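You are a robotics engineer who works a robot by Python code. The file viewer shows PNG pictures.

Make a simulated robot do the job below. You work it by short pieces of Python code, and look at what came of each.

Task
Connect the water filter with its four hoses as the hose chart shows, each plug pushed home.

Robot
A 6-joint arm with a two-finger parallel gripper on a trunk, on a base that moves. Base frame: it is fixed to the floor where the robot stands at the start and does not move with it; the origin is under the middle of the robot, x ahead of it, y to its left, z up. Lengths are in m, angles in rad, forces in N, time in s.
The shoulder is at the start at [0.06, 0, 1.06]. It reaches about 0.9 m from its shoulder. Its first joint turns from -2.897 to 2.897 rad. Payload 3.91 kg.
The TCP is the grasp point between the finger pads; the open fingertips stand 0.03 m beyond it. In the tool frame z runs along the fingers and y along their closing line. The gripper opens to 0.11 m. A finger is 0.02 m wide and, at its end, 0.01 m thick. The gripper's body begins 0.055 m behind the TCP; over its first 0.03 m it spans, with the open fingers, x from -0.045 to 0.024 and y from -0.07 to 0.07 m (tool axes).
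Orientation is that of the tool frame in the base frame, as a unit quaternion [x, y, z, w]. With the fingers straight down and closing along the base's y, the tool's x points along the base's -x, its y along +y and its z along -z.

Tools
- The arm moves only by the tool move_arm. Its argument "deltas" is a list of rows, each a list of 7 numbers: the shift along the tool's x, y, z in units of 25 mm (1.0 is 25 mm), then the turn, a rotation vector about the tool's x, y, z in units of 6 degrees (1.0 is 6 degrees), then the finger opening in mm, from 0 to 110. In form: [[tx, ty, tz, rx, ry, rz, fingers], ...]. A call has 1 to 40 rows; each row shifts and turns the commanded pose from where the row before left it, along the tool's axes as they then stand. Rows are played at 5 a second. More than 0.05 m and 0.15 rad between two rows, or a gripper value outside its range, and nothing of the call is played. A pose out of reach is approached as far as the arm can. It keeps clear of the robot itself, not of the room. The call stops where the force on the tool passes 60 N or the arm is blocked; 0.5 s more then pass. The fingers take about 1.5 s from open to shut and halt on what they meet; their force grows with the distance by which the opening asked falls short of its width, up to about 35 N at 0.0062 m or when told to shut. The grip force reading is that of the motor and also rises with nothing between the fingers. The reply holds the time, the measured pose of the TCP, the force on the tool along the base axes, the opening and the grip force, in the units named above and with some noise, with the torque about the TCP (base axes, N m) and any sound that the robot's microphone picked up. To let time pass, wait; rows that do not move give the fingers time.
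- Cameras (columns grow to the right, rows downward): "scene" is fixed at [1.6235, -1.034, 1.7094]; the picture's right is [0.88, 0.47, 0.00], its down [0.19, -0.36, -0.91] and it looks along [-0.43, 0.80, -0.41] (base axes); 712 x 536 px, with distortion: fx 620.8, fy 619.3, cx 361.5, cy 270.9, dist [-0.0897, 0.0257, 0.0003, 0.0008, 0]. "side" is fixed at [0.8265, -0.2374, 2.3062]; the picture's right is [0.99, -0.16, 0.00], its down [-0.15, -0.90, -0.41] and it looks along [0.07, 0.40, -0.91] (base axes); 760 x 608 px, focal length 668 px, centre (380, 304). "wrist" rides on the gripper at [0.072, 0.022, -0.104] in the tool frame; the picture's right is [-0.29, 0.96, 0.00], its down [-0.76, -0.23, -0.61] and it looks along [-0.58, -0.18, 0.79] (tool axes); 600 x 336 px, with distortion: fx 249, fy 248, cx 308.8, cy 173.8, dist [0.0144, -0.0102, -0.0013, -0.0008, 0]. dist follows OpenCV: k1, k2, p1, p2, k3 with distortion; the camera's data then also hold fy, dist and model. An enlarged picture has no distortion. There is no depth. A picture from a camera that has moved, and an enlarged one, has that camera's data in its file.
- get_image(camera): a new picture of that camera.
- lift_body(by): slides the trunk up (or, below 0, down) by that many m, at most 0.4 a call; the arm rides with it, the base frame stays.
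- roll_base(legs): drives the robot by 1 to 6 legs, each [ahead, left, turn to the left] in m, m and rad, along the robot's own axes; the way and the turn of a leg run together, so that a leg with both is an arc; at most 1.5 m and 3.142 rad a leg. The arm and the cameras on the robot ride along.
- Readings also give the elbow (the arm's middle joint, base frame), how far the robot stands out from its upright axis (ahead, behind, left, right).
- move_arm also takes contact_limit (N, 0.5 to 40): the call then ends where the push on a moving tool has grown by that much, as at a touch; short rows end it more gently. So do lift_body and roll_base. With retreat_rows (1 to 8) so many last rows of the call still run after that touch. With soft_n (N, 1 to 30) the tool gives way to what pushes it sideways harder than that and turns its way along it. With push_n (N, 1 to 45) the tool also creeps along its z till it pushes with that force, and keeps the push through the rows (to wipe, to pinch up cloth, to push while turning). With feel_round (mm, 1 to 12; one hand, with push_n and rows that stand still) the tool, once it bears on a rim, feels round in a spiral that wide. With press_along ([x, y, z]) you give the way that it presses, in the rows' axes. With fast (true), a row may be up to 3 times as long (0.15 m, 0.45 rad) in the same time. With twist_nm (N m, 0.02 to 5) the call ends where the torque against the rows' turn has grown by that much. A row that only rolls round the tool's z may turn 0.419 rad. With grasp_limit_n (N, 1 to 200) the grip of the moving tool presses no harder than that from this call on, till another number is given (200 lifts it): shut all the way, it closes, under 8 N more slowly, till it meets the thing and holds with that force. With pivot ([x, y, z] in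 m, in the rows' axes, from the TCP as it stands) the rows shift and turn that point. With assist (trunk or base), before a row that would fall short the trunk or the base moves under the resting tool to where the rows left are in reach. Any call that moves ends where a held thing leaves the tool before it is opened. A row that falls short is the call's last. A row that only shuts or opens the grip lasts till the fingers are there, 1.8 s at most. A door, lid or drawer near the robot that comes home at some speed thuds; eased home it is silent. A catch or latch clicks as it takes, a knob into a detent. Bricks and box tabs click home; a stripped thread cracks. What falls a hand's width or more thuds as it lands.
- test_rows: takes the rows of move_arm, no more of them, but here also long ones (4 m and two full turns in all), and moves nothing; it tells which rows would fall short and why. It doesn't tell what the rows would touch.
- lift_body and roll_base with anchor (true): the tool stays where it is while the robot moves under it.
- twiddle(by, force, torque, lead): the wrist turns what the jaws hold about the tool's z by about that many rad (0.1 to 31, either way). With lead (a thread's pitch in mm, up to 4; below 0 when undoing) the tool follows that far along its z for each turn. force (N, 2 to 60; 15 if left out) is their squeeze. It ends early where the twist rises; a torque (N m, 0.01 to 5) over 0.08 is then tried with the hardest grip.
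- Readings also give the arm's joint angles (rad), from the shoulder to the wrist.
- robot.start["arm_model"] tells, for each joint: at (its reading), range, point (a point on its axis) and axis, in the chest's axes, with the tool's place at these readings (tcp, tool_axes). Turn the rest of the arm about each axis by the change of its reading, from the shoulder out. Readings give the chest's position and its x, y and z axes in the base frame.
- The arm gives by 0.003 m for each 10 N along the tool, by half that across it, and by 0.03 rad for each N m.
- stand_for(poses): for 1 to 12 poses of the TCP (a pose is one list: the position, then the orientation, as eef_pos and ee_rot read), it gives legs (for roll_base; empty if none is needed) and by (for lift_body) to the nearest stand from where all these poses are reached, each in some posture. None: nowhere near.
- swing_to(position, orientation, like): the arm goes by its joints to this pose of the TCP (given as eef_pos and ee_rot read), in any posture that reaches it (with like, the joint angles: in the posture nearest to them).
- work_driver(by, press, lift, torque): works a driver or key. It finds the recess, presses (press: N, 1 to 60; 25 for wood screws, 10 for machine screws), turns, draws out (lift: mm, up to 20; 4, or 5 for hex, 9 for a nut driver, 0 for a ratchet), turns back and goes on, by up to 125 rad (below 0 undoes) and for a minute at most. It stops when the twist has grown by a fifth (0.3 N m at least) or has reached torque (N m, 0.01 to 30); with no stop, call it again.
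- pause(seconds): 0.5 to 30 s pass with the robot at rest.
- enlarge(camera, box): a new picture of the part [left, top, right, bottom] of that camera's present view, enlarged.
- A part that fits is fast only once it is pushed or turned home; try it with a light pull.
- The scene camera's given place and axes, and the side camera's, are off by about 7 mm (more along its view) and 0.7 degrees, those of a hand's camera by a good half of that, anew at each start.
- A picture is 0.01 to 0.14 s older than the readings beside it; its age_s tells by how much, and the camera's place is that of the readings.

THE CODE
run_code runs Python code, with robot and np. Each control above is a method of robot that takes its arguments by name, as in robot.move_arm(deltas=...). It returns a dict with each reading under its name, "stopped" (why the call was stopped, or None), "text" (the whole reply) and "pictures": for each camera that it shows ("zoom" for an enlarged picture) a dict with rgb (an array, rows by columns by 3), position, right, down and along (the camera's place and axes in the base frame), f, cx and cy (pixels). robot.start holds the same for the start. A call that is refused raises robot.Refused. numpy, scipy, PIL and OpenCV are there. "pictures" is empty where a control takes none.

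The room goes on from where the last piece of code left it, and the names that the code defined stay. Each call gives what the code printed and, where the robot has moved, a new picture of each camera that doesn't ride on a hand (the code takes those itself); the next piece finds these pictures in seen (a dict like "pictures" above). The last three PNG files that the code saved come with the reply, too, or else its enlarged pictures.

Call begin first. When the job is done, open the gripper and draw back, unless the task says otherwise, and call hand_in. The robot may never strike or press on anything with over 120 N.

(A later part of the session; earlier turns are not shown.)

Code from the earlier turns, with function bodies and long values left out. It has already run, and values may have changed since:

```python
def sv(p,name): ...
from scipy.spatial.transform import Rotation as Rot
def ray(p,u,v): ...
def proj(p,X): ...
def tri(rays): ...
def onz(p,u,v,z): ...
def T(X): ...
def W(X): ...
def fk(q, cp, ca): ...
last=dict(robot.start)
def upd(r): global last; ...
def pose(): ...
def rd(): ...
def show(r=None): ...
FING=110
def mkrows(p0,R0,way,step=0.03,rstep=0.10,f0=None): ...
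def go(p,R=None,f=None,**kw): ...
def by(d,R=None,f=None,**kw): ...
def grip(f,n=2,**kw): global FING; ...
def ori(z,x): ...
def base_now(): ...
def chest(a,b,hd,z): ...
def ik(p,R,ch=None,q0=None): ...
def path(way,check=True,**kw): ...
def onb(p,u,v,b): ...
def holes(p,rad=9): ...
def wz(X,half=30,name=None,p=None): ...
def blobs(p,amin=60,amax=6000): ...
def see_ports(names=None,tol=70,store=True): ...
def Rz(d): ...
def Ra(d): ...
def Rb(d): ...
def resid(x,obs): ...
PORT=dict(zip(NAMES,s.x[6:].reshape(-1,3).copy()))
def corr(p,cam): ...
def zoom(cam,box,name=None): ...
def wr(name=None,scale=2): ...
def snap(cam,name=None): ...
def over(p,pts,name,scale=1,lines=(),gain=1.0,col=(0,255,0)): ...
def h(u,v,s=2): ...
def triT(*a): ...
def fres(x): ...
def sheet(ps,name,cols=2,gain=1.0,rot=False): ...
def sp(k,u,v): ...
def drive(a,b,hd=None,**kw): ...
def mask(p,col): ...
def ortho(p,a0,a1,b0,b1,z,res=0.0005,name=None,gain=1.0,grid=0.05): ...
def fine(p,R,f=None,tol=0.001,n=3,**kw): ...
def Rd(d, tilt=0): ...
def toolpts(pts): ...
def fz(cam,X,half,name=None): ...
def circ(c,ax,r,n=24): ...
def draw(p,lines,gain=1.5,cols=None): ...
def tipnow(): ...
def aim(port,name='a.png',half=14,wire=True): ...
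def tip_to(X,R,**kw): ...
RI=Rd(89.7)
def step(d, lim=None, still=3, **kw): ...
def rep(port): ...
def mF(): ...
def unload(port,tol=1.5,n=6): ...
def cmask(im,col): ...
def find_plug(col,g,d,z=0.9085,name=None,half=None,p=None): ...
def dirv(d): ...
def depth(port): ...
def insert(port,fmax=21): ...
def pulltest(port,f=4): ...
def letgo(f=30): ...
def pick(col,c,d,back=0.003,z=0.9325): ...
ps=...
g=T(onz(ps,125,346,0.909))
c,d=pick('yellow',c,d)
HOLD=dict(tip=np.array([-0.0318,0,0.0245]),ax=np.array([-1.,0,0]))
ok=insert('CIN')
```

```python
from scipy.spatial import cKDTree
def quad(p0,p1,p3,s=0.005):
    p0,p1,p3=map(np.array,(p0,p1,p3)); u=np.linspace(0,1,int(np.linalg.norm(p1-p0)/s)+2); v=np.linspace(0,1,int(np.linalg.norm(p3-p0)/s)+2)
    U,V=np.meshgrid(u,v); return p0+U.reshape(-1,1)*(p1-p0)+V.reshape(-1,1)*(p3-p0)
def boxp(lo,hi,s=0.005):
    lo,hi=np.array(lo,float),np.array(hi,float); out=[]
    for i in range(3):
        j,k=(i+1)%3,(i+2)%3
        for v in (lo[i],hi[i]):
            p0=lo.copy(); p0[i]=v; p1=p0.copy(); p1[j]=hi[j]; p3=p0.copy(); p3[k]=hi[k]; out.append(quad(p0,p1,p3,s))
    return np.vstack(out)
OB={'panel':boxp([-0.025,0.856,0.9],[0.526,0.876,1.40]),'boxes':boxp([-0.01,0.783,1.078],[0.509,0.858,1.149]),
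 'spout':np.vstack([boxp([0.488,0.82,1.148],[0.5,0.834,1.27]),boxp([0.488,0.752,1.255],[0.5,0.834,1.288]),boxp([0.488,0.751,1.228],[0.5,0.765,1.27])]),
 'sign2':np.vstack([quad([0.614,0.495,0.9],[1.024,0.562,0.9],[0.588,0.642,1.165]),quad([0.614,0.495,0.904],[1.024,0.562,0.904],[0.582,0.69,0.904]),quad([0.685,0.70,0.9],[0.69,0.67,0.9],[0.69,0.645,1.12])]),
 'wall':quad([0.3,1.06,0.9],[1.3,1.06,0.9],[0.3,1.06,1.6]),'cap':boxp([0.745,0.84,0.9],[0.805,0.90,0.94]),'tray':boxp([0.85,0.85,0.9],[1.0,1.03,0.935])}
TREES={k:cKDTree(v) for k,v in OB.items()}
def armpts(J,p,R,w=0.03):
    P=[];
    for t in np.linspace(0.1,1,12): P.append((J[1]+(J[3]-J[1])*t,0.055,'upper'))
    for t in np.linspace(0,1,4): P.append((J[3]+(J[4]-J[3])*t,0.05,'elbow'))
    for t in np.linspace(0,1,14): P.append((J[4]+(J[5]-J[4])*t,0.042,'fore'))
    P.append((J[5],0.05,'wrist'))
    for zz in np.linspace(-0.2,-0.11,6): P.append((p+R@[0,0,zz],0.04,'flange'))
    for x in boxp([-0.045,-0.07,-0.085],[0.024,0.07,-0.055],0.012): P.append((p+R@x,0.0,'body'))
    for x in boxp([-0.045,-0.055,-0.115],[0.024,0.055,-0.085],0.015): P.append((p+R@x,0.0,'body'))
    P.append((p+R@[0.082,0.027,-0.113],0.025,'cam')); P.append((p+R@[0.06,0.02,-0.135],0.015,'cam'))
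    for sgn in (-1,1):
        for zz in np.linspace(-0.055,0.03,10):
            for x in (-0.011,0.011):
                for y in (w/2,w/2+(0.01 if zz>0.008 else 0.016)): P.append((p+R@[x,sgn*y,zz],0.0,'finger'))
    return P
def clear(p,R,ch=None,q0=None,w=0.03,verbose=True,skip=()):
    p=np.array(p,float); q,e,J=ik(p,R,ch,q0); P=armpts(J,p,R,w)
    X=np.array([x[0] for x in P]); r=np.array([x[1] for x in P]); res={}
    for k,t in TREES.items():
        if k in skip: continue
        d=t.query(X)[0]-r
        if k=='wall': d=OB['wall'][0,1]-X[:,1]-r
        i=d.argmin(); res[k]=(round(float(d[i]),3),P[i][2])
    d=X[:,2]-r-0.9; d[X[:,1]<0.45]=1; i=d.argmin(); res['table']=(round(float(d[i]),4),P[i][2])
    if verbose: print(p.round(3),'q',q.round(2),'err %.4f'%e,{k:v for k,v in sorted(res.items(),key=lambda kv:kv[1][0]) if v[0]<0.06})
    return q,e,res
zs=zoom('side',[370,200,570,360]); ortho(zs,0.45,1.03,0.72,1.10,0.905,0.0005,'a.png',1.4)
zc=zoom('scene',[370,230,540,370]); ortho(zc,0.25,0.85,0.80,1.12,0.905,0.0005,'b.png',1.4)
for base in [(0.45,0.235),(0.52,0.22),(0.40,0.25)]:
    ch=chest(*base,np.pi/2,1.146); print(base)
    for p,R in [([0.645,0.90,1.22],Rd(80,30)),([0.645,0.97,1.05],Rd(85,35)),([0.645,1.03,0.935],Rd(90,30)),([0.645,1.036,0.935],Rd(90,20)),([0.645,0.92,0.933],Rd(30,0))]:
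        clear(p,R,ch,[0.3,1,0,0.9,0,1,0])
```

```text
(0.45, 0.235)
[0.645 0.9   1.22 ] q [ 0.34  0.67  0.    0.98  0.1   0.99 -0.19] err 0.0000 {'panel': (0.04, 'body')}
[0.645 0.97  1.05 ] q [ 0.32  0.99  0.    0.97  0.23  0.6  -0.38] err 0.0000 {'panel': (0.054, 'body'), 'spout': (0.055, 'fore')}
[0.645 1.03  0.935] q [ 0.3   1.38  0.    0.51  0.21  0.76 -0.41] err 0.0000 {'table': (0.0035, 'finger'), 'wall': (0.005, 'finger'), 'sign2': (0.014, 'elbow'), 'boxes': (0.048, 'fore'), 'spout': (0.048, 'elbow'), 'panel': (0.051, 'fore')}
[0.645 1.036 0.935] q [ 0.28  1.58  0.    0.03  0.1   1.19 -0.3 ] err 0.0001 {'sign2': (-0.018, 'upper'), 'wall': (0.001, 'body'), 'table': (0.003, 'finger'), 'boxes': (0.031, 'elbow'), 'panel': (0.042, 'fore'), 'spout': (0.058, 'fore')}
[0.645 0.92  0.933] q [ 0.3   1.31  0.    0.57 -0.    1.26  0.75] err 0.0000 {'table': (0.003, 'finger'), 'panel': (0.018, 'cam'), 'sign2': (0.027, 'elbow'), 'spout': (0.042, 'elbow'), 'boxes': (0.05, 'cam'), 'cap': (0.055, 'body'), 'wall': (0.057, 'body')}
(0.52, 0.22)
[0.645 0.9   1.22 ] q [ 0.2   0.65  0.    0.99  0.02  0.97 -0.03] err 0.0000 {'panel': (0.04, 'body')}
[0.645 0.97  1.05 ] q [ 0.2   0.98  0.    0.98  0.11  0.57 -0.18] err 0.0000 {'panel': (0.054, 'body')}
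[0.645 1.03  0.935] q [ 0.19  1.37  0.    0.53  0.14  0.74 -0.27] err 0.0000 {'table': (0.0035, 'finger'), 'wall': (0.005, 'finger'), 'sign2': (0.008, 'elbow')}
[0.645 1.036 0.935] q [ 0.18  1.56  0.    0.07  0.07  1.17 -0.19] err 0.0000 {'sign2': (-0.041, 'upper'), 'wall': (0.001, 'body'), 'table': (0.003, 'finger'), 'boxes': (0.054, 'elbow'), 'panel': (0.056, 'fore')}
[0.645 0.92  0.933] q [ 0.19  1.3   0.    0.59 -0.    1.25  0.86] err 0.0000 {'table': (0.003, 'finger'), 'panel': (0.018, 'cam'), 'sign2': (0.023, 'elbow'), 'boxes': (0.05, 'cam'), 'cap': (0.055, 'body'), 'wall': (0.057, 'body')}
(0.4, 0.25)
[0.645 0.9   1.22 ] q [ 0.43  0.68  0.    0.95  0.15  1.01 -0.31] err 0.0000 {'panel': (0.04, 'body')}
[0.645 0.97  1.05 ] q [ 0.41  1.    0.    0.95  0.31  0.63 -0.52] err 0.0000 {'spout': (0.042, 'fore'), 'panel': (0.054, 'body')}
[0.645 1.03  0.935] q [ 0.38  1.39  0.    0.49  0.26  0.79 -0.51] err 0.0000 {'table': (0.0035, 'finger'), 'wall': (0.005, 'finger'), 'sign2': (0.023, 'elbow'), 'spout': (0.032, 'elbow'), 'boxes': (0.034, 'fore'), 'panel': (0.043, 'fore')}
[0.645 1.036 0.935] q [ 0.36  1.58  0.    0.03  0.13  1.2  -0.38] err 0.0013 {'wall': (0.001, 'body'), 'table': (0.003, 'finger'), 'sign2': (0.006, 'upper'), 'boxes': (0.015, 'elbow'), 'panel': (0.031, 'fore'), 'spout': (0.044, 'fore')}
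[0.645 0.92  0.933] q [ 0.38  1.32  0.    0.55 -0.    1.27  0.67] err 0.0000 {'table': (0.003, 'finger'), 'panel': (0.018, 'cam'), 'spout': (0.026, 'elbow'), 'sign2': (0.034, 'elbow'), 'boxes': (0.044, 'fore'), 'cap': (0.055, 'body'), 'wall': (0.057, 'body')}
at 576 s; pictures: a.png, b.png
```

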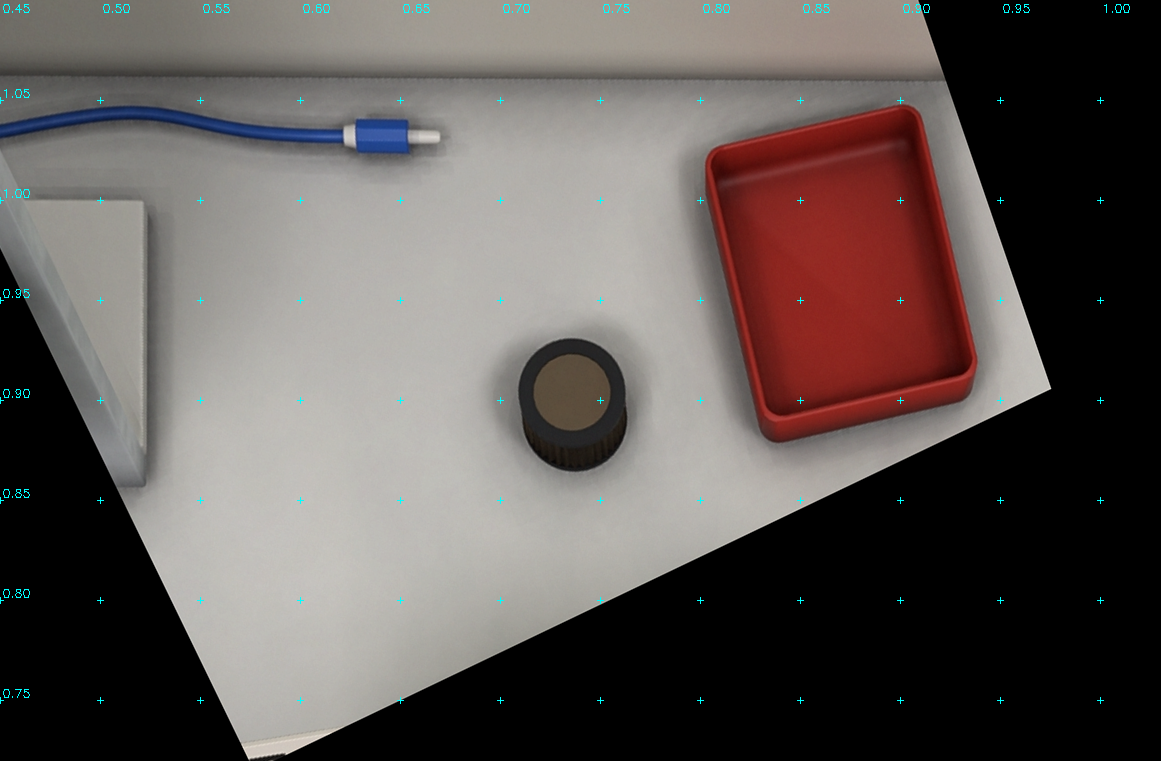

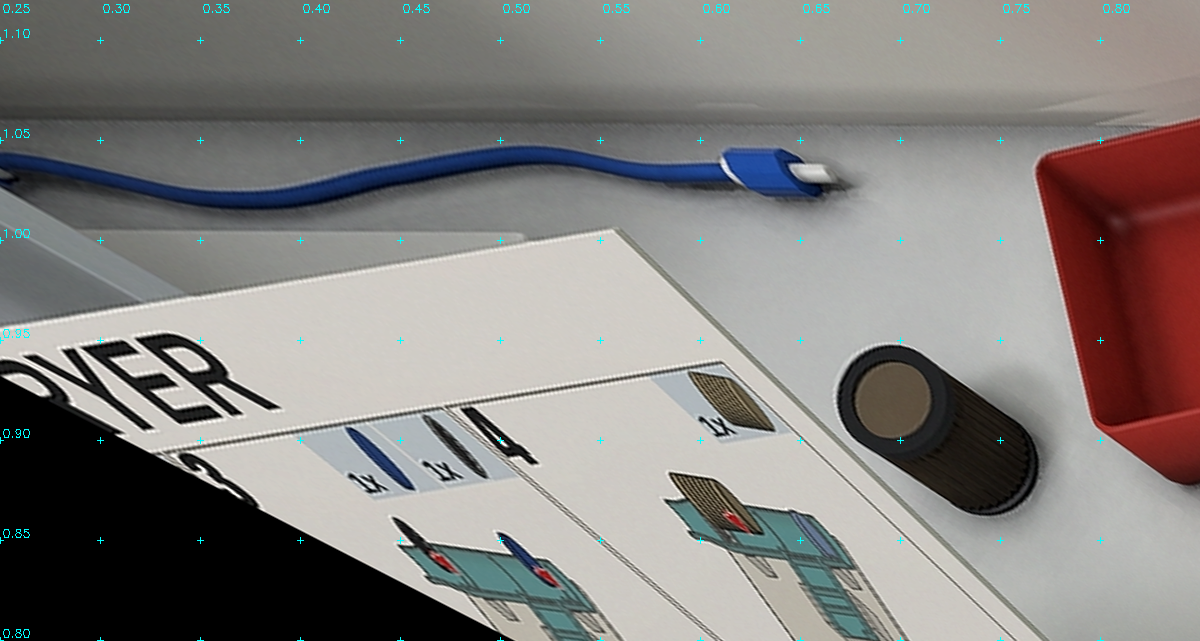

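```python
w=wr(); p,R=pose()
for uv in [(947,397),(213,543)]:
    o,dd=ray(w,*h(*uv)); o=R.T@(T(o)-p); dd=R.T@T(dd); print('rail corner',o+dd*(-0.055-o[2])/dd[2], o+dd*(0.016-o[0])/dd[0])
OB['cap']=boxp([0.712,0.862,0.9],[0.765,0.915,0.94]); OB['tray']=boxp([0.80,0.87,0.9],[0.94,1.045,0.935]); OB['wall'][:,1]=1.062
OB['foot']=boxp([-0.025,0.876,0.9],[0.525,1.0,0.91])
TREES={k:cKDTree(v) for k,v in OB.items()}
for base in [(0.40,0.255),(0.43,0.245),(0.46,0.235)]:
    ch=chest(*base,np.pi/2,1.149); print(base)
    for th in (25,30,35):
        R=Ra(th)@Rd(0); e=(0.008-0.001-(0.010+0.008)*np.sin(np.radians(th)))/np.cos(np.radians(th))
        p=np.array([0.639,1.032,0.908])+R[:,2]*(e-0.03)
        print(th,round(e,4),end=' '); clear(p,R,ch,[0.3,1,0,0.9,0,1,1.2],w=0.020)
ch=chest(0.43,0.245,np.pi/2,1.149); R=Ra(30)@Rd(0); q=[0.3,1,0,0.9,0,1,1.2]
for p in [(0.65,1.0,0.97),(0.68,0.99,1.02),(0.70,0.92,1.15),(0.69,0.82,1.30),(0.66,0.70,1.35),(0.55,0.58,1.35)]:
    q,_,_=clear(p,R,ch,q)
```

```text
rail corner [ 0.023   0.0554 -0.055 ] [ 0.016  0.059 -0.049]
rail corner [ 0.0235 -0.0534 -0.055 ] [ 0.016  -0.0654 -0.0486]
(0.4, 0.255)
25 -0.0007 [0.639 1.019 0.936] q [0.37 1.37 0.   0.51 0.2  0.86 1.1 ] err 0.0000 {'table': (0.0002, 'finger'), 'wall': (0.003, 'body'), 'spout': (0.023, 'elbow'), 'boxes': (0.032, 'fore'), 'sign2': (0.033, 'elbow'), 'panel': (0.036, 'fore'), 'cap': (0.037, 'body')}
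30 -0.0023 [0.639 1.016 0.936] q [0.38 1.32 0.   0.64 0.29 0.71 1.02] err 0.0000 {'table': (0.0, 'finger'), 'wall': (0.013, 'body'), 'spout': (0.025, 'elbow'), 'cap': (0.032, 'body'), 'sign2': (0.034, 'elbow'), 'boxes': (0.037, 'fore'), 'panel': (0.042, 'fore')}
35 -0.0041 [0.639 1.012 0.936] q [0.39 1.28 0.   0.75 0.41 0.57 0.89] err 0.0000 {'table': (-0.0001, 'finger'), 'wall': (0.016, 'finger'), 'spout': (0.029, 'elbow'), 'cap': (0.029, 'body'), 'sign2': (0.031, 'elbow'), 'boxes': (0.041, 'fore'), 'panel': (0.048, 'fore')}
(0.43, 0.245)
25 -0.0007 [0.639 1.019 0.936] q [0.32 1.37 0.   0.51 0.18 0.85 1.16] err 0.0000 {'table': (0.0002, 'finger'), 'wall': (0.003, 'body'), 'sign2': (0.027, 'elbow'), 'spout': (0.033, 'elbow'), 'cap': (0.037, 'body'), 'boxes': (0.04, 'fore'), 'panel': (0.042, 'fore')}
30 -0.0023 [0.639 1.016 0.936] q [0.33 1.31 0.   0.65 0.25 0.69 1.08] err 0.0000 {'table': (0.0, 'finger'), 'wall': (0.013, 'body'), 'sign2': (0.029, 'elbow'), 'cap': (0.032, 'body'), 'spout': (0.034, 'elbow'), 'boxes': (0.045, 'fore'), 'panel': (0.047, 'fore')}
35 -0.0041 [0.639 1.012 0.936] q [0.34 1.28 0.   0.76 0.37 0.55 0.97] err 0.0000 {'table': (-0.0001, 'finger'), 'wall': (0.016, 'finger'), 'sign2': (0.026, 'elbow'), 'cap': (0.029, 'body'), 'spout': (0.039, 'elbow'), 'boxes': (0.048, 'fore'), 'panel': (0.052, 'fore')}
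(0.46, 0.235)
25 -0.0007 [0.639 1.019 0.936] q [0.27 1.37 0.   0.51 0.15 0.85 1.22] err 0.0000 {'table': (0.0002, 'finger'), 'wall': (0.003, 'body'), 'sign2': (0.02, 'elbow'), 'cap': (0.037, 'body'), 'spout': (0.043, 'elbow'), 'panel': (0.046, 'fore'), 'boxes': (0.048, 'fore')}
30 -0.0023 [0.639 1.016 0.936] q [0.28 1.32 0.   0.65 0.22 0.68 1.16] err 0.0000 {'table': (0.0, 'finger'), 'wall': (0.013, 'body'), 'sign2': (0.023, 'elbow'), 'cap': (0.032, 'body'), 'spout': (0.044, 'elbow'), 'panel': (0.051, 'fore'), 'boxes': (0.052, 'fore')}
35 -0.0041 [0.639 1.012 0.936] q [0.29 1.28 0.   0.76 0.32 0.53 1.05] err 0.0000 {'table': (-0.0001, 'finger'), 'wall': (0.016, 'finger'), 'sign2': (0.022, 'elbow'), 'cap': (0.029, 'body'), 'spout': (0.048, 'elbow'), 'panel': (0.055, 'fore'), 'boxes': (0.055, 'fore')}
[0.65 1.   0.97] q [0.35 1.22 0.   0.73 0.27 0.71 1.05] err 0.0000 {'wall': (0.025, 'finger'), 'table': (0.0315, 'finger'), 'sign2': (0.04, 'elbow'), 'spout': (0.043, 'elbow'), 'cap': (0.046, 'body')}
[0.68 0.99 1.02] q [0.4  1.16 0.   0.71 0.27 0.81 1.02] err 0.0000 {'wall': (0.035, 'finger'), 'sign2': (0.058, 'elbow')}
[0.7  0.92 1.15] q [0.48 0.85 0.   0.89 0.29 0.95 0.97] err 0.0000 {}
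[0.69 0.82 1.3 ] q [0.56 0.51 0.   0.99 0.29 1.21 0.97] err 0.0000 {}
[0.66 0.7  1.35] q [0.66 0.18 0.   1.26 0.32 1.29 0.88] err 0.0000 {}
[0.55 0.58 1.35] q [ 0.6  -0.27  0.    1.65  0.29  1.33  0.96] err 0.0000 {}
at 576 s; pictures: none, as the robot has not moved
```

```python
ps=snap('side')
print('platform front',T(onz(ps,139,461,0.97)),T(onz(ps,60,412,0.97)),'base',base_now())
def armpts(J,p,R,w=0.03,_old=armpts):
    P=[x for x in _old(J,p,R,w) if x[2]!='body']
    hw=max(0.057,w/2+0.02)
    for x in boxp([-0.045,-hw,-0.085],[0.024,hw,-0.055],0.012): P.append((p+R@x,0.0,'body'))
    for x in boxp([-0.045,-0.057,-0.115],[0.024,0.057,-0.085],0.015): P.append((p+R@x,0.0,'body'))
    return P
go([0.18,0.56,1.32],RI,30,quiet=True)
drive(0.39,0.18,np.pi/2)
drive(0.395,0.245)
upd(robot.lift_body(by=0.003)); show()
RB=Ra(24)@Rd(0)
q=None
for p in [(0.55,0.68,1.32),(0.66,0.84,1.22),(0.66,0.95,1.08),(0.645,0.995,0.99)]:
    q,_,_=clear(p,RB,None,q if q is not None else [0.3,0.5,0,1,0,1.3,1.2])
```

```text
platform front [0.268  0.3077 0.97  ] [0.067  0.3213 0.97  ] base (array([0.1508, 0.1557]), np.float64(1.5666923690648344))
t=579.4 p [0.416  0.5864 1.3192] x [-0.008 -1.    -0.001] z [-0.002  0.001 -1.   ] F [ 0.2 -0.6  0.3] M [ 0.01 -0.   -0.01] w 0.0297 g 0.1 | stopped: None
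    q [ 0.1   0.12  0.    1.31  0.    1.7  -0.09] elbow [0.385 0.253 1.51 ] base [0.381 0.177] hd 1.568 chestz 1.145 {}
t=580.7 p [0.4286 0.6555 1.3186] x [-0.008 -1.    -0.001] z [-0.002  0.001 -1.   ] F [ 0.1 -0.  -0.2] M [ 0.   -0.02 -0.01] w 0.0297 g 0.0 | stopped: None
    q [ 0.1   0.12  0.    1.31  0.    1.7  -0.09] elbow [0.396 0.319 1.51 ] base [0.394 0.245] hd 1.565 chestz 1.145 {}
t=581.3 p [0.431  0.6552 1.3222] x [-0.008 -1.    -0.003] z [-0.001  0.003 -1.   ] F [ 0.1 -0.1  0.5] M [-0.02 -0.02 -0.04] w 0.0297 g 0.2 | stopped: None
    q [ 0.1   0.12  0.    1.31  0.    1.71 -0.09] elbow [0.396 0.319 1.51 ] base [0.394 0.245] hd 1.565 chestz 1.145 {}
[0.55 0.68 1.32] q [0.48 0.06 0.   1.43 0.2  1.28 1.06] err 0.0000 {'spout': (0.056, 'finger')}
[0.66 0.84 1.22] q [0.53 0.63 0.   1.   0.23 1.16 0.99] err 0.0000 {'panel': (0.039, 'cam')}
[0.66 0.95 1.08] q [0.44 1.03 0.   0.72 0.21 1.01 1.05] err 0.0000 {'panel': (0.049, 'cam'), 'spout': (0.054, 'fore')}
[0.645 0.995 0.99 ] q [0.39 1.26 0.   0.55 0.19 0.95 1.1 ] err 0.0000 {'spout': (0.025, 'elbow'), 'wall': (0.032, 'finger'), 'sign2': (0.046, 'elbow'), 'panel': (0.047, 'fore'), 'table': (0.0524, 'finger')}
at 581 s; pictures: scene, side
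```

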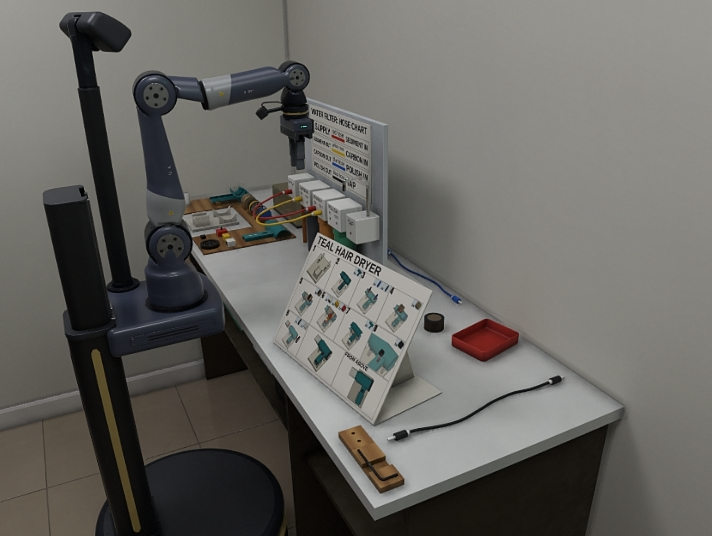

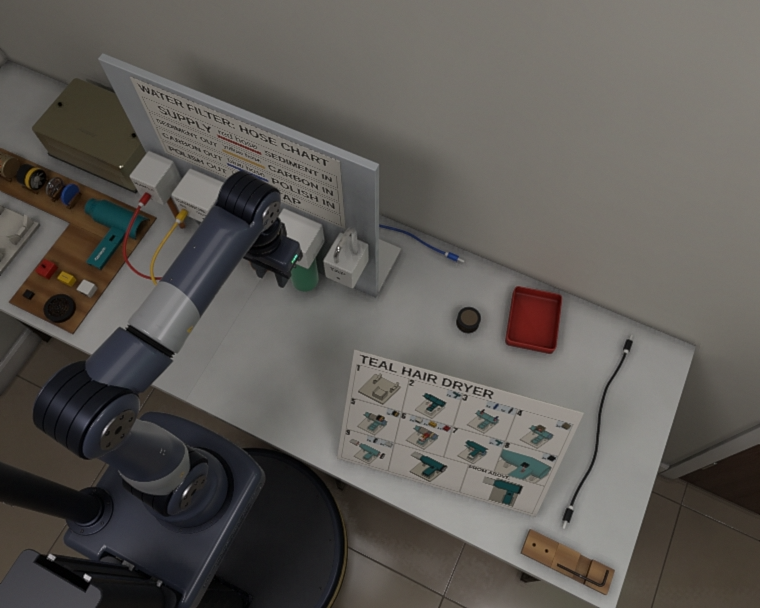

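```python
def safe(way,marg=0.012,skip=(),**kw):
    p,R=pose(); q=last['joint angles']; worst={}
    for wpt in way:
        p1=np.array(wpt[0],float); R1=wpt[1]; rv=Rot.from_matrix(R.T@R1).as_rotvec()
        n=max(1,int(np.linalg.norm(p1-p)/0.025),int(np.linalg.norm(rv)/0.15))
        for i in range(1,n+1):
            q,e,res=clear(p+(p1-p)*i/n,R@Rot.from_rotvec(rv*i/n).as_matrix(),None,q,w=FING/1000 if FING else 0.015,verbose=False,skip=skip)
            if e>0.002: raise RuntimeError('reach %s'%(p+(p1-p)*i/n))
            for k,v in res.items():
                if k not in worst or v[0]<worst[k][0]: worst[k]=v
        p,R=p1,R1
    print('clear',{k:v for k,v in worst.items() if v[0]<0.05})
    if min(v[0] for k,v in worst.items() if k!='table')<marg: raise RuntimeError('too near')
    return path(way,**kw)
safe([([0.58,0.68,1.32],RB),([0.67,0.78,1.27],RB),([0.68,0.86,1.20],RB),([0.67,0.96,1.07],RB)],step=0.02)
safe([([0.655,0.99,1.01],RB)],step=0.01,contact_limit=4)
c,d=find_plug('blue',[0.641,1.032],0,z=0.908,name='a.png')
wr('b.png'); zoom('scene',[250,130,500,330],'c.png');
```

```text
clear {'panel': (0.043, 'cam')}
t=590.2 p [0.669  0.96   1.0689] x [-1.     0.    -0.001] z [ 0.001  0.405 -0.914] F [0.5 0.1 0.1] M [0.04 0.01 0.02] w 0.0297 g 0.0 | stopped: None
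    q [0.44 1.08 0.   0.66 0.2  1.03 1.05] elbow [0.526 0.583 1.343] base [0.394 0.245] hd 1.565 chestz 1.146 {}
clear {'spout': (0.033, 'elbow'), 'wall': (0.037, 'finger')}
t=593.4 p [0.6547 0.9882 1.0094] x [-1.    -0.002 -0.002] z [ 0.001  0.405 -0.914] F [-1.2  0.3  0.1] M [-0.01 -0.01 -0.01] w 0.0297 g 0.0 | stopped: None
    q [0.4  1.22 0.   0.56 0.19 0.98 1.09] elbow [0.526 0.611 1.298] base [0.394 0.245] hd 1.565 chestz 1.146 {}
plug [0.6442 1.0346] dir -0.8 width 15.5 len 27.5
at 593 s; pictures: scene, side, a.png, b.png, c.png
```

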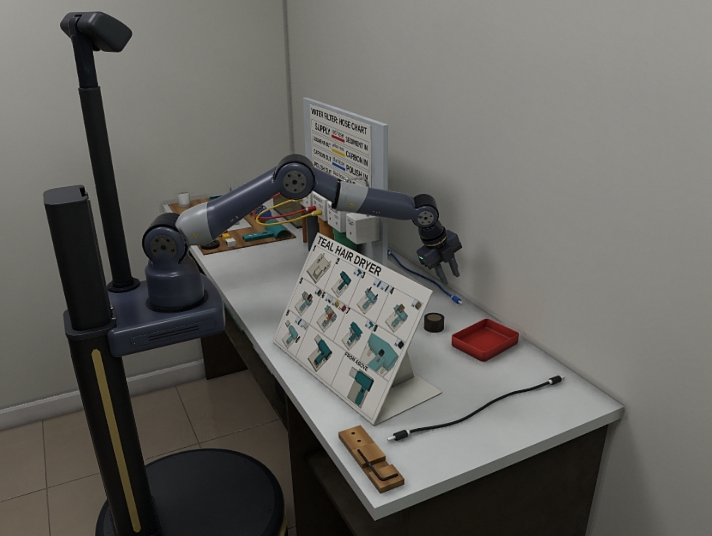

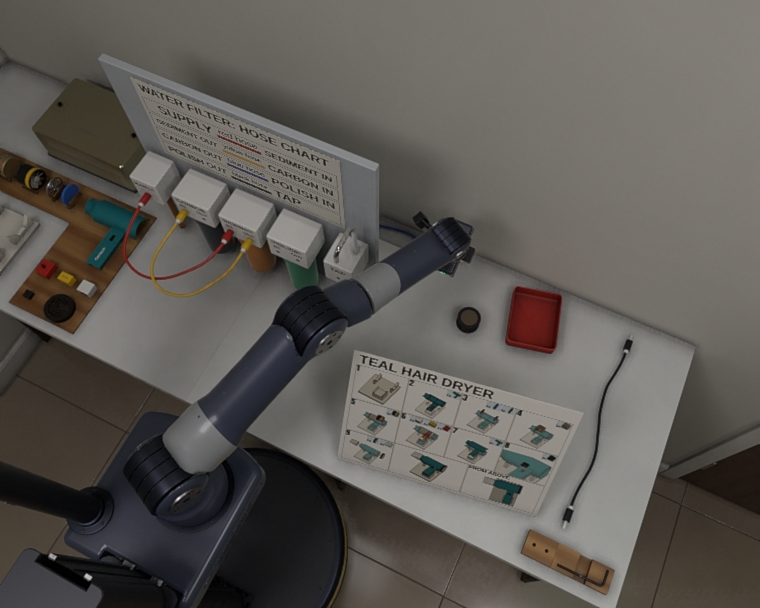

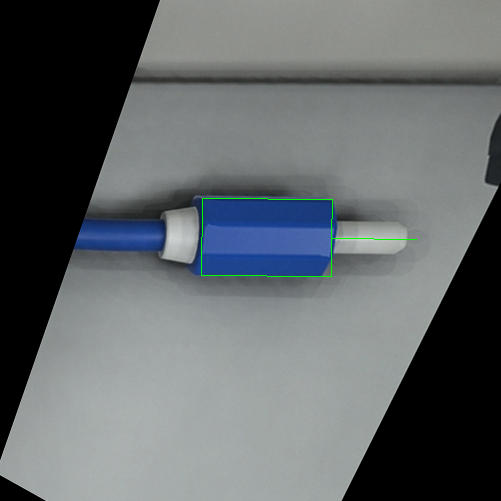

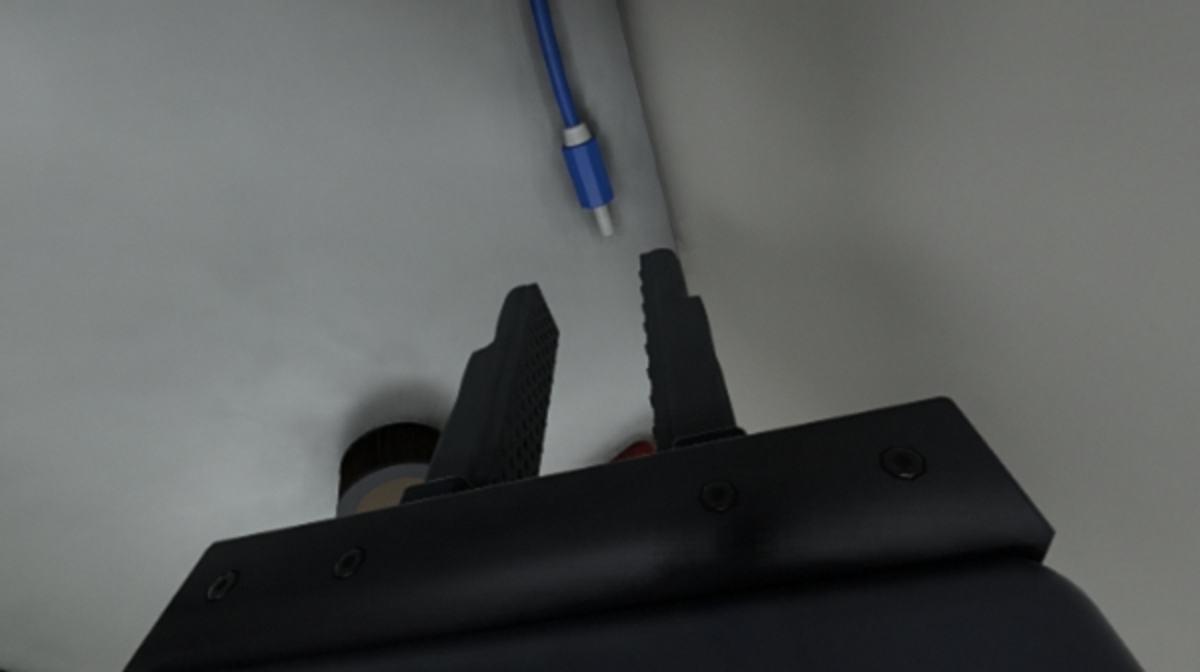

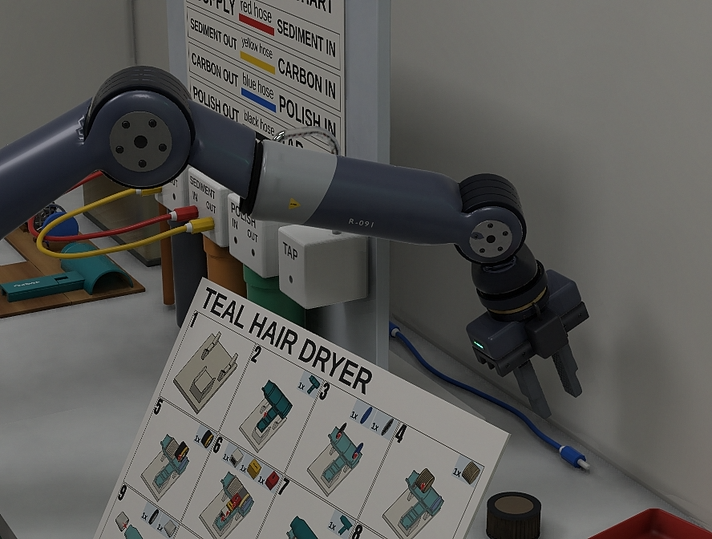

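```python
OB['wall'][:,1]=1.067; TREES['wall']=cKDTree(OB['wall'])
RB=Ra(23)@Rd(-0.8)
pc_=np.r_[c,0.9078]
def tcpB(e): return pc_-0.001*dirv(0)+RB[:,2]*(e-0.03)
clear(tcpB(0.001),RB,w=0.021)
safe([(tcpB(-0.02),RB,22)],step=0.01,contact_limit=4,marg=0.006)
fine(tcpB(-0.012),RB,22,contact_limit=3)
c2,d2=find_plug('blue',c,0,z=0.9078,name='a.png')
wz(pc_,40,'b.png'); fz('scene',pc_+[0,0,0.01],30,'c.png');
```

```text
[0.643 1.023 0.934] q [0.37 1.46 0.   0.29 0.17 1.02 1.16] err 0.0000 {'table': (-0.0012, 'finger'), 'wall': (0.012, 'body'), 'sign2': (0.016, 'elbow'), 'boxes': (0.024, 'elbow'), 'spout': (0.034, 'elbow'), 'panel': (0.036, 'fore'), 'cap': (0.047, 'body')}
clear {'panel': (0.038, 'fore'), 'boxes': (0.035, 'fore'), 'spout': (0.025, 'elbow'), 'sign2': (0.028, 'elbow'), 'wall': (0.017, 'finger'), 'table': (0.0164, 'finger')}
t=596.3 p [0.6432 1.0141 0.9542] x [-1.     0.011  0.016] z [-0.01   0.393 -0.92 ] F [ 0.6  0.8 -0.4] M [ 0.   -0.04  0.03] w 0.0222 g 0.1 | stopped: None
    q [0.37 1.4  0.   0.37 0.18 1.01 1.14] elbow [0.526 0.632 1.239] base [0.394 0.245] hd 1.565 chestz 1.146 {}
t=597.0 p [0.6432 1.019  0.947 ] x [-1.     0.016  0.   ] z [ 0.006  0.388 -0.922] F [-0.5  0.2 -0.1] M [ 0.01  0.01 -0.04] w 0.0222 g 0.1 | stopped: None
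    q [0.37 1.42 0.   0.33 0.16 1.01 1.15] elbow [0.525 0.637 1.227] base [0.394 0.245] hd 1.565 chestz 1.146 {}
plug [0.6461 1.0348] dir 0.0 width 15.2 len 28.6
at 597 s; pictures: scene, side, a.png, b.png, c.png
```

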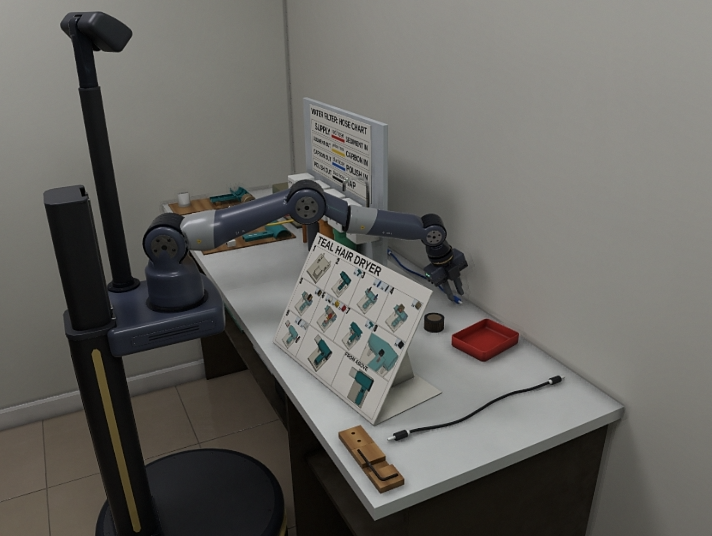

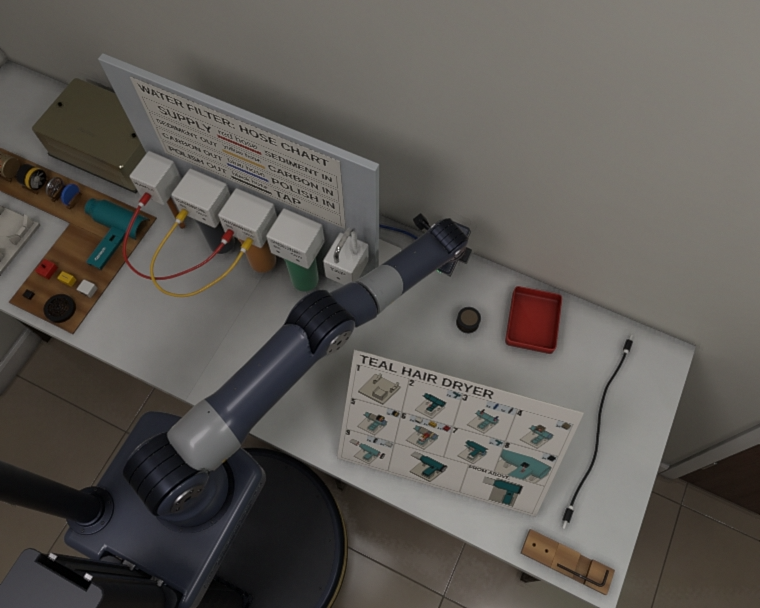

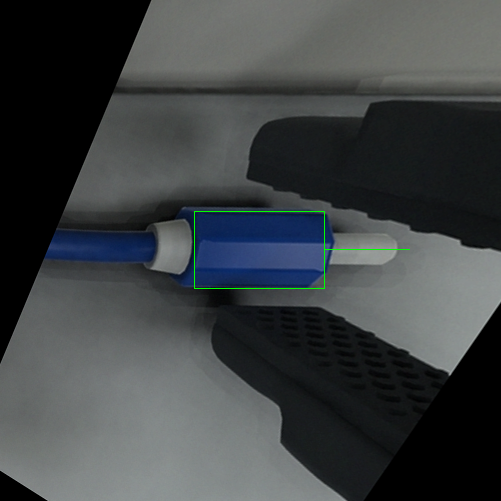

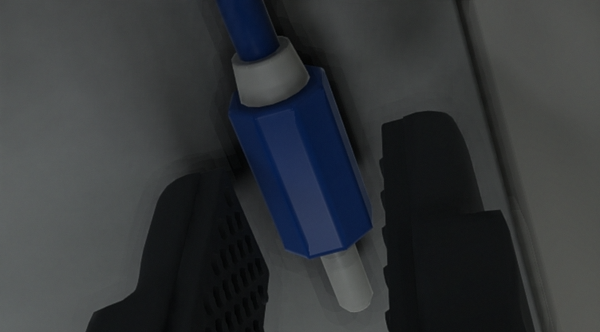

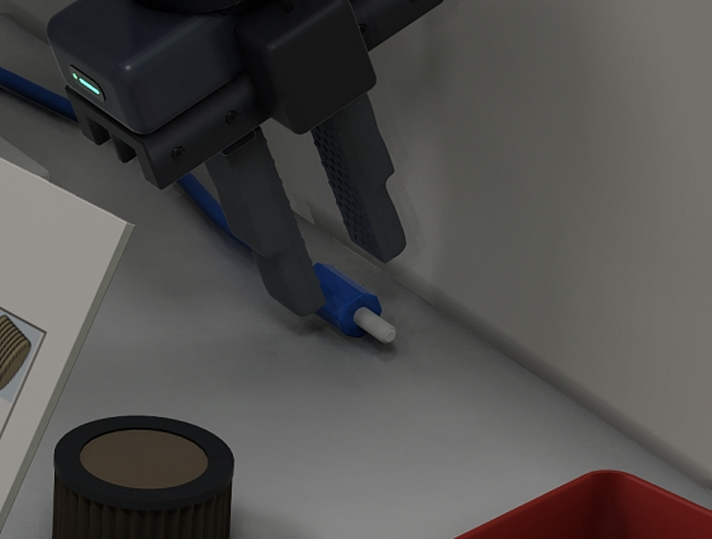

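```python
pc_=np.array([0.645,1.0347,0.9078])
go(tcpB(0.003),RB,contact_limit=2.5,step=0.002,still=2)
p,R=pose(); print('e',(p+0.03*R[:,2]-pc_)@R[:,2],'lat',(p-pc_)@R[:,1])
grip(0,5,grasp_limit_n=15)
wz(pc_,40,'b.png'); fz('scene',pc_+[0,0,0.01],20,'c.png');
```

```text
t=599.2 p [0.6436 1.0251 0.9363] x [-1.     0.015  0.001] z [ 0.005  0.385 -0.923] F [-0.  -0.1  0.3] M [0.02 0.01 0.03] w 0.0222 g 0.1 | stopped: stopped in row 8: the force on the tool changed by as much as was asked; the commanded pose now lies on the row's line, as far along as the tool got
    q [0.36 1.47 0.   0.26 0.16 1.03 1.16] elbow [0.527 0.641 1.213] base [0.394 0.245] hd 1.565 chestz 1.146 {}
e -2.013831333441484e-05 lat 0.002056698322564768
t=600.8 p [0.6435 1.025  0.9364] x [-1.     0.013  0.004] z [ 0.001  0.394 -0.919] F [-1.2 -0.4  1.8] M [ 0.03 -0.02  0.05] w 0.0146 g 12.7 | stopped: None
    q [0.37 1.46 0.   0.28 0.17 1.02 1.16] elbow [0.527 0.64  1.213] base [0.394 0.245] hd 1.565 chestz 1.146 {}
at 601 s; pictures: scene, side, b.png, c.png
```

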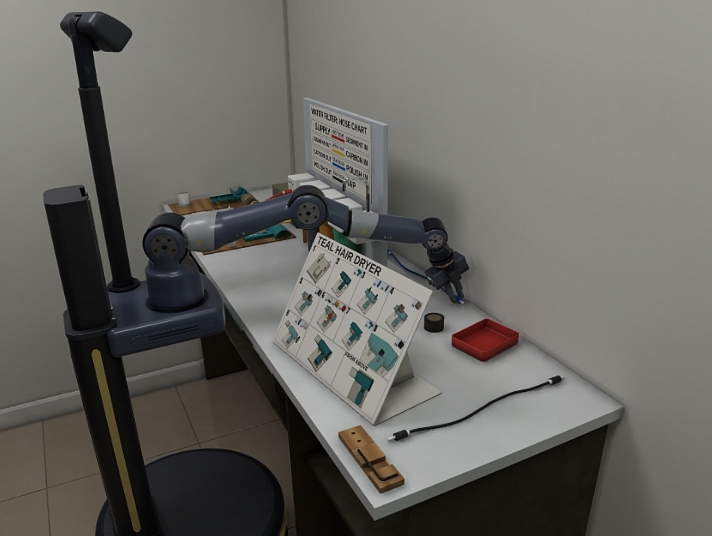

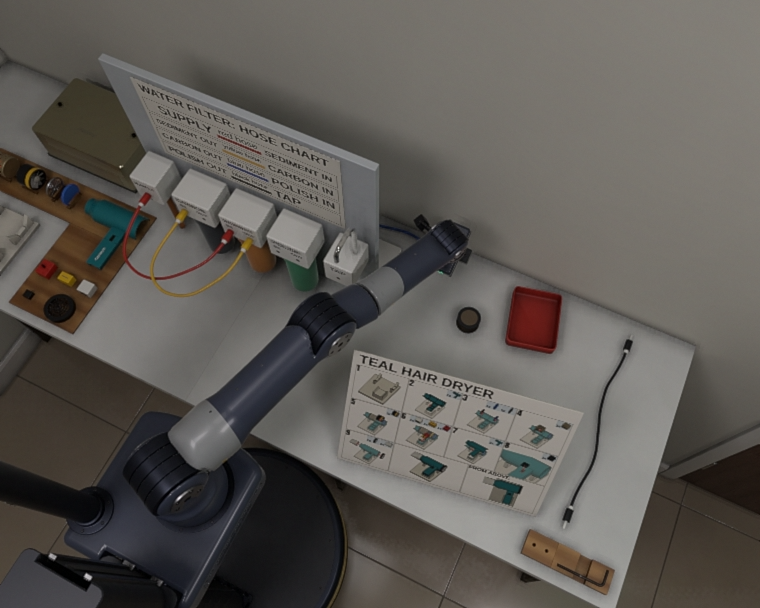

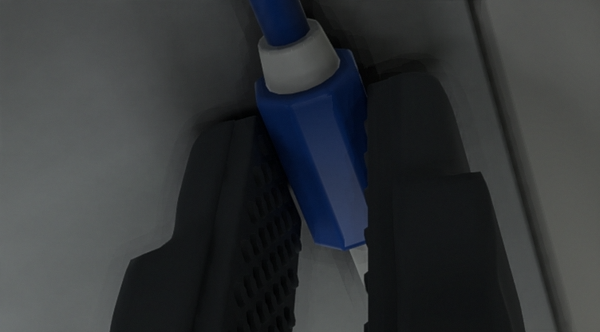

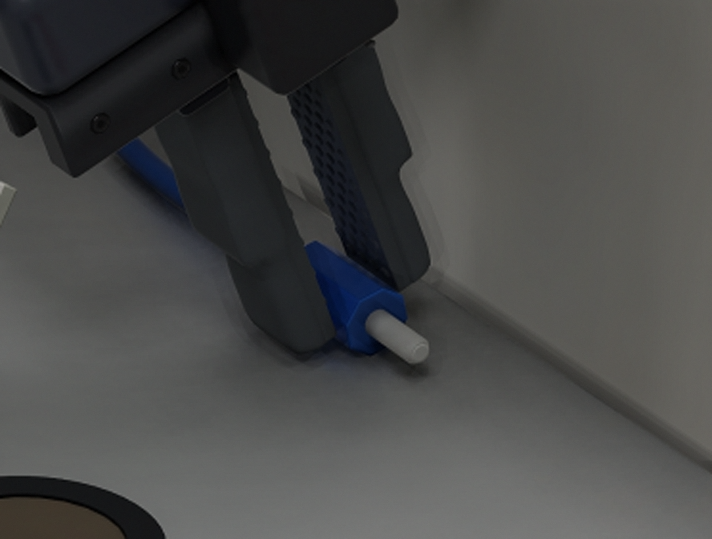

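```python
for cc,dd,th in [((0.655,0.965),-15,8),((0.65,0.955),-15,5),((0.65,0.945),-20,5),((0.66,0.965),0,10)]:
    R=Rz(dd)@Ra(th)@Rd(0); p=np.r_[cc,0.908]+R[:,2]*(0.004-0.03); print(cc,dd,th,end=' '); clear(p,R,w=0.026)
RB2=Rz(-12)@Ra(23)@Rd(0)
pB=np.array([0.652,0.955,0.908])-0.03*RB2[:,2]
safe([(pose()[0]+[0,-0.004,0.012],RB)],step=0.004,marg=0.006)
print(last['gripper_width'])
safe([(pB+[0,0,0.014],RB2)],step=0.008,marg=0.006)
wz(pB+0.03*RB2[:,2]+[0,0,0.014],40,'b.png'); fz('scene',pB,40,'c.png');
```

```text
(0.655, 0.965) -15 8 [0.654 0.962 0.934] q [0.37 1.4  0.   0.38 0.02 1.22 1.45] err 0.0000 {'table': (0.0008, 'finger'), 'sign2': (0.024, 'elbow'), 'spout': (0.03, 'elbow'), 'boxes': (0.035, 'fore'), 'panel': (0.041, 'fore'), 'wall': (0.049, 'cam'), 'cap': (0.05, 'body')}
(0.65, 0.955) -15 5 [0.649 0.953 0.934] q [0.37 1.41 0.   0.37 0.01 1.28 1.46] err 0.0000 {'table': (0.002, 'finger'), 'sign2': (0.025, 'elbow'), 'spout': (0.029, 'elbow'), 'boxes': (0.034, 'fore'), 'panel': (0.039, 'fore'), 'wall': (0.051, 'cam'), 'cap': (0.054, 'body')}
(0.65, 0.945) -20 5 [0.649 0.943 0.934] q [0.37 1.36 0.   0.46 0.   1.23 1.54] err 0.0000 {'table': (0.002, 'finger'), 'spout': (0.026, 'elbow'), 'sign2': (0.029, 'elbow'), 'boxes': (0.038, 'fore'), 'panel': (0.041, 'fore'), 'cap': (0.054, 'body'), 'wall': (0.055, 'cam')}
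(0.66, 0.965) 0 10 [0.66  0.96  0.934] q [0.4  1.39 0.   0.41 0.07 1.18 1.15] err 0.0000 {'table': (0.0001, 'finger'), 'sign2': (0.019, 'elbow'), 'spout': (0.039, 'elbow'), 'cap': (0.039, 'body'), 'boxes': (0.047, 'fore'), 'panel': (0.054, 'fore')}
clear {'panel': (0.037, 'fore'), 'boxes': (0.03, 'elbow'), 'spout': (0.029, 'elbow'), 'sign2': (0.023, 'elbow'), 'wall': (0.015, 'body'), 'table': (0.0139, 'finger')}
t=601.9 p [0.6458 1.02   0.948 ] x [-1.     0.016  0.001] z [ 0.005  0.391 -0.92 ] F [-0.  -0.3  0.1] M [ 0.02  0.03 -0.01] w 0.0146 g 12.8 | stopped: None
    q [0.37 1.43 0.   0.32 0.17 1.02 1.15] elbow [0.522 0.634 1.227] base [0.394 0.245] hd 1.565 chestz 1.146 {}
0.0146
clear {'panel': (0.043, 'fore'), 'boxes': (0.042, 'fore'), 'spout': (0.025, 'elbow'), 'sign2': (0.034, 'elbow'), 'wall': (0.04, 'body'), 'cap': (0.045, 'body'), 'table': (0.0141, 'finger')}
t=604.2 p [0.648  0.9441 0.9493] x [-0.979  0.201  0.007] z [ 0.073  0.384 -0.921] F [-0.7 -0.  -0.7] M [ 0.    0.01 -0.01] w 0.0146 g 13.3 | stopped: None
    q [0.4  1.16 0.   0.88 0.13 0.71 1.29] elbow [0.521 0.599 1.317] base [0.394 0.245] hd 1.565 chestz 1.146 {}
at 604 s; pictures: scene, side, b.png, c.png
```

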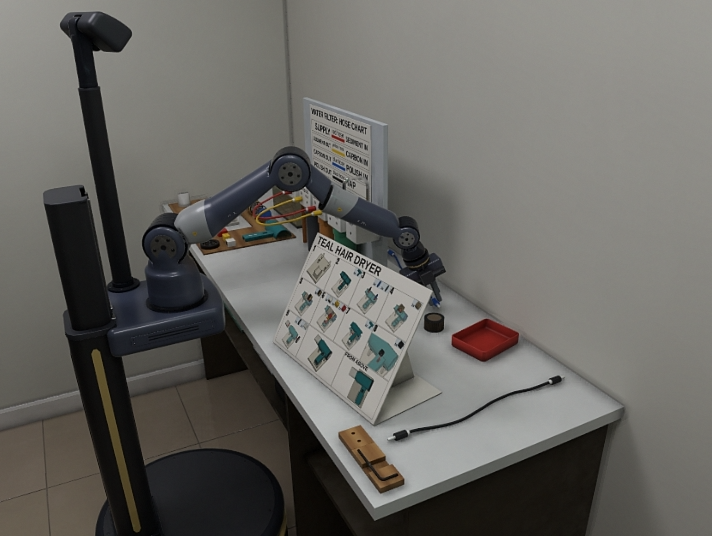

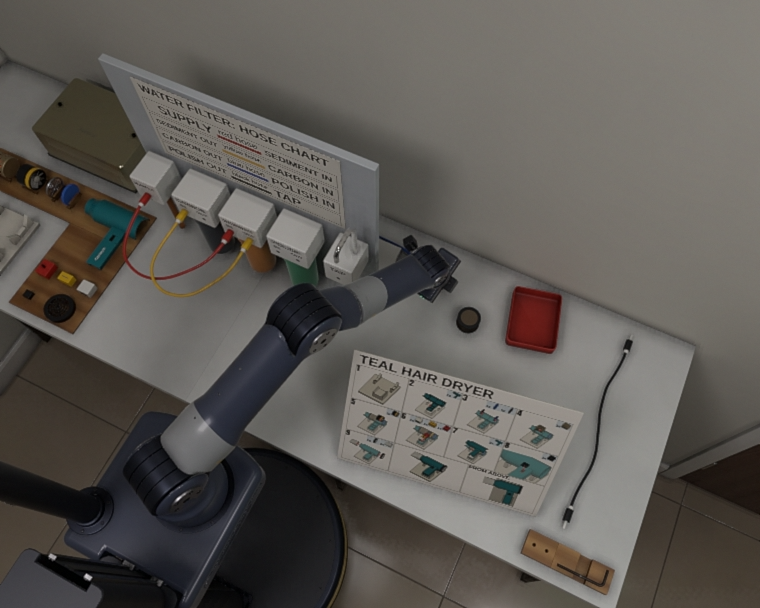

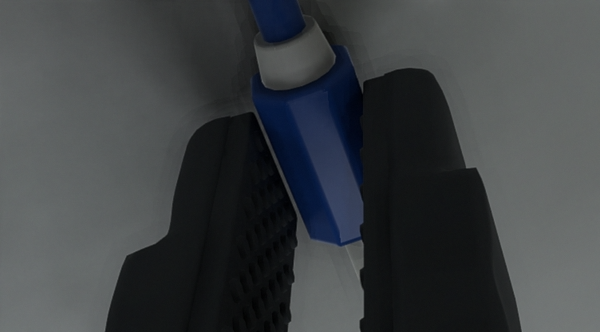

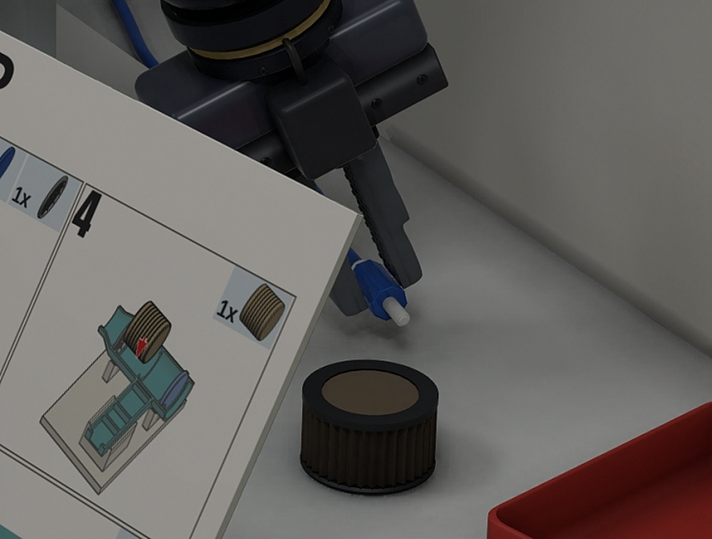

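```python
dB=-18; RB3=Rd(dB); cB=np.array([0.65,0.94])
safe([(np.r_[cB,0.95],RB3)],step=0.006,rstep=0.05)
go(np.r_[cB,0.936],RB3,contact_limit=2.5,step=0.002)
grip(24,4,grasp_limit_n=200)
c,d=find_plug('blue',cB,dB,z=0.9078,name='a.png')
wz(np.r_[cB,0.908],40,'b.png');
```

```text
clear {'panel': (0.042, 'fore'), 'boxes': (0.037, 'elbow'), 'spout': (0.027, 'elbow'), 'sign2': (0.024, 'elbow'), 'table': (0.0167, 'finger')}
t=606.6 p [0.6492 0.9399 0.9489] x [-0.95   0.311 -0.002] z [ 0.002  0.    -1.   ] F [ 0.2 -0.5 -0.9] M [ 0.01 -0.01 -0.04] w 0.0146 g 13.0 | stopped: None
    q [ 0.38  1.41  0.    0.3  -0.    1.43  1.51] elbow [0.526 0.635 1.233] base [0.394 0.245] hd 1.565 chestz 1.146 {}
t=608.6 p [0.65   0.9407 0.9394] x [-0.95   0.311 -0.001] z [ 0.002  0.002 -1.   ] F [ 0.9 -0.6 -0.1] M [-0.03 -0.06 -0.01] w 0.0146 g 13.0 | stopped: stopped in row 7: the force on the tool changed by as much as was asked; the commanded pose now lies on the row's line, as far along as the tool got
    q [ 0.38  1.43  0.    0.29 -0.    1.42  1.51] elbow [0.528 0.634 1.225] base [0.394 0.245] hd 1.565 chestz 1.146 {}
t=609.8 p [0.651  0.9396 0.9386] x [-0.95   0.311 -0.002] z [ 0.002  0.    -1.   ] F [-0.2 -0.6  0.6] M [0.02 0.03 0.01] w 0.0240 g 0.0 | stopped: None
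    q [ 0.38  1.43  0.    0.3  -0.    1.42  1.51] elbow [0.529 0.635 1.228] base [0.394 0.245] hd 1.565 chestz 1.146 {}
plug [0.6531 0.9397] dir -20.5 width 16.1 len 28.9
at 610 s; pictures: scene, side, a.png, b.png
```

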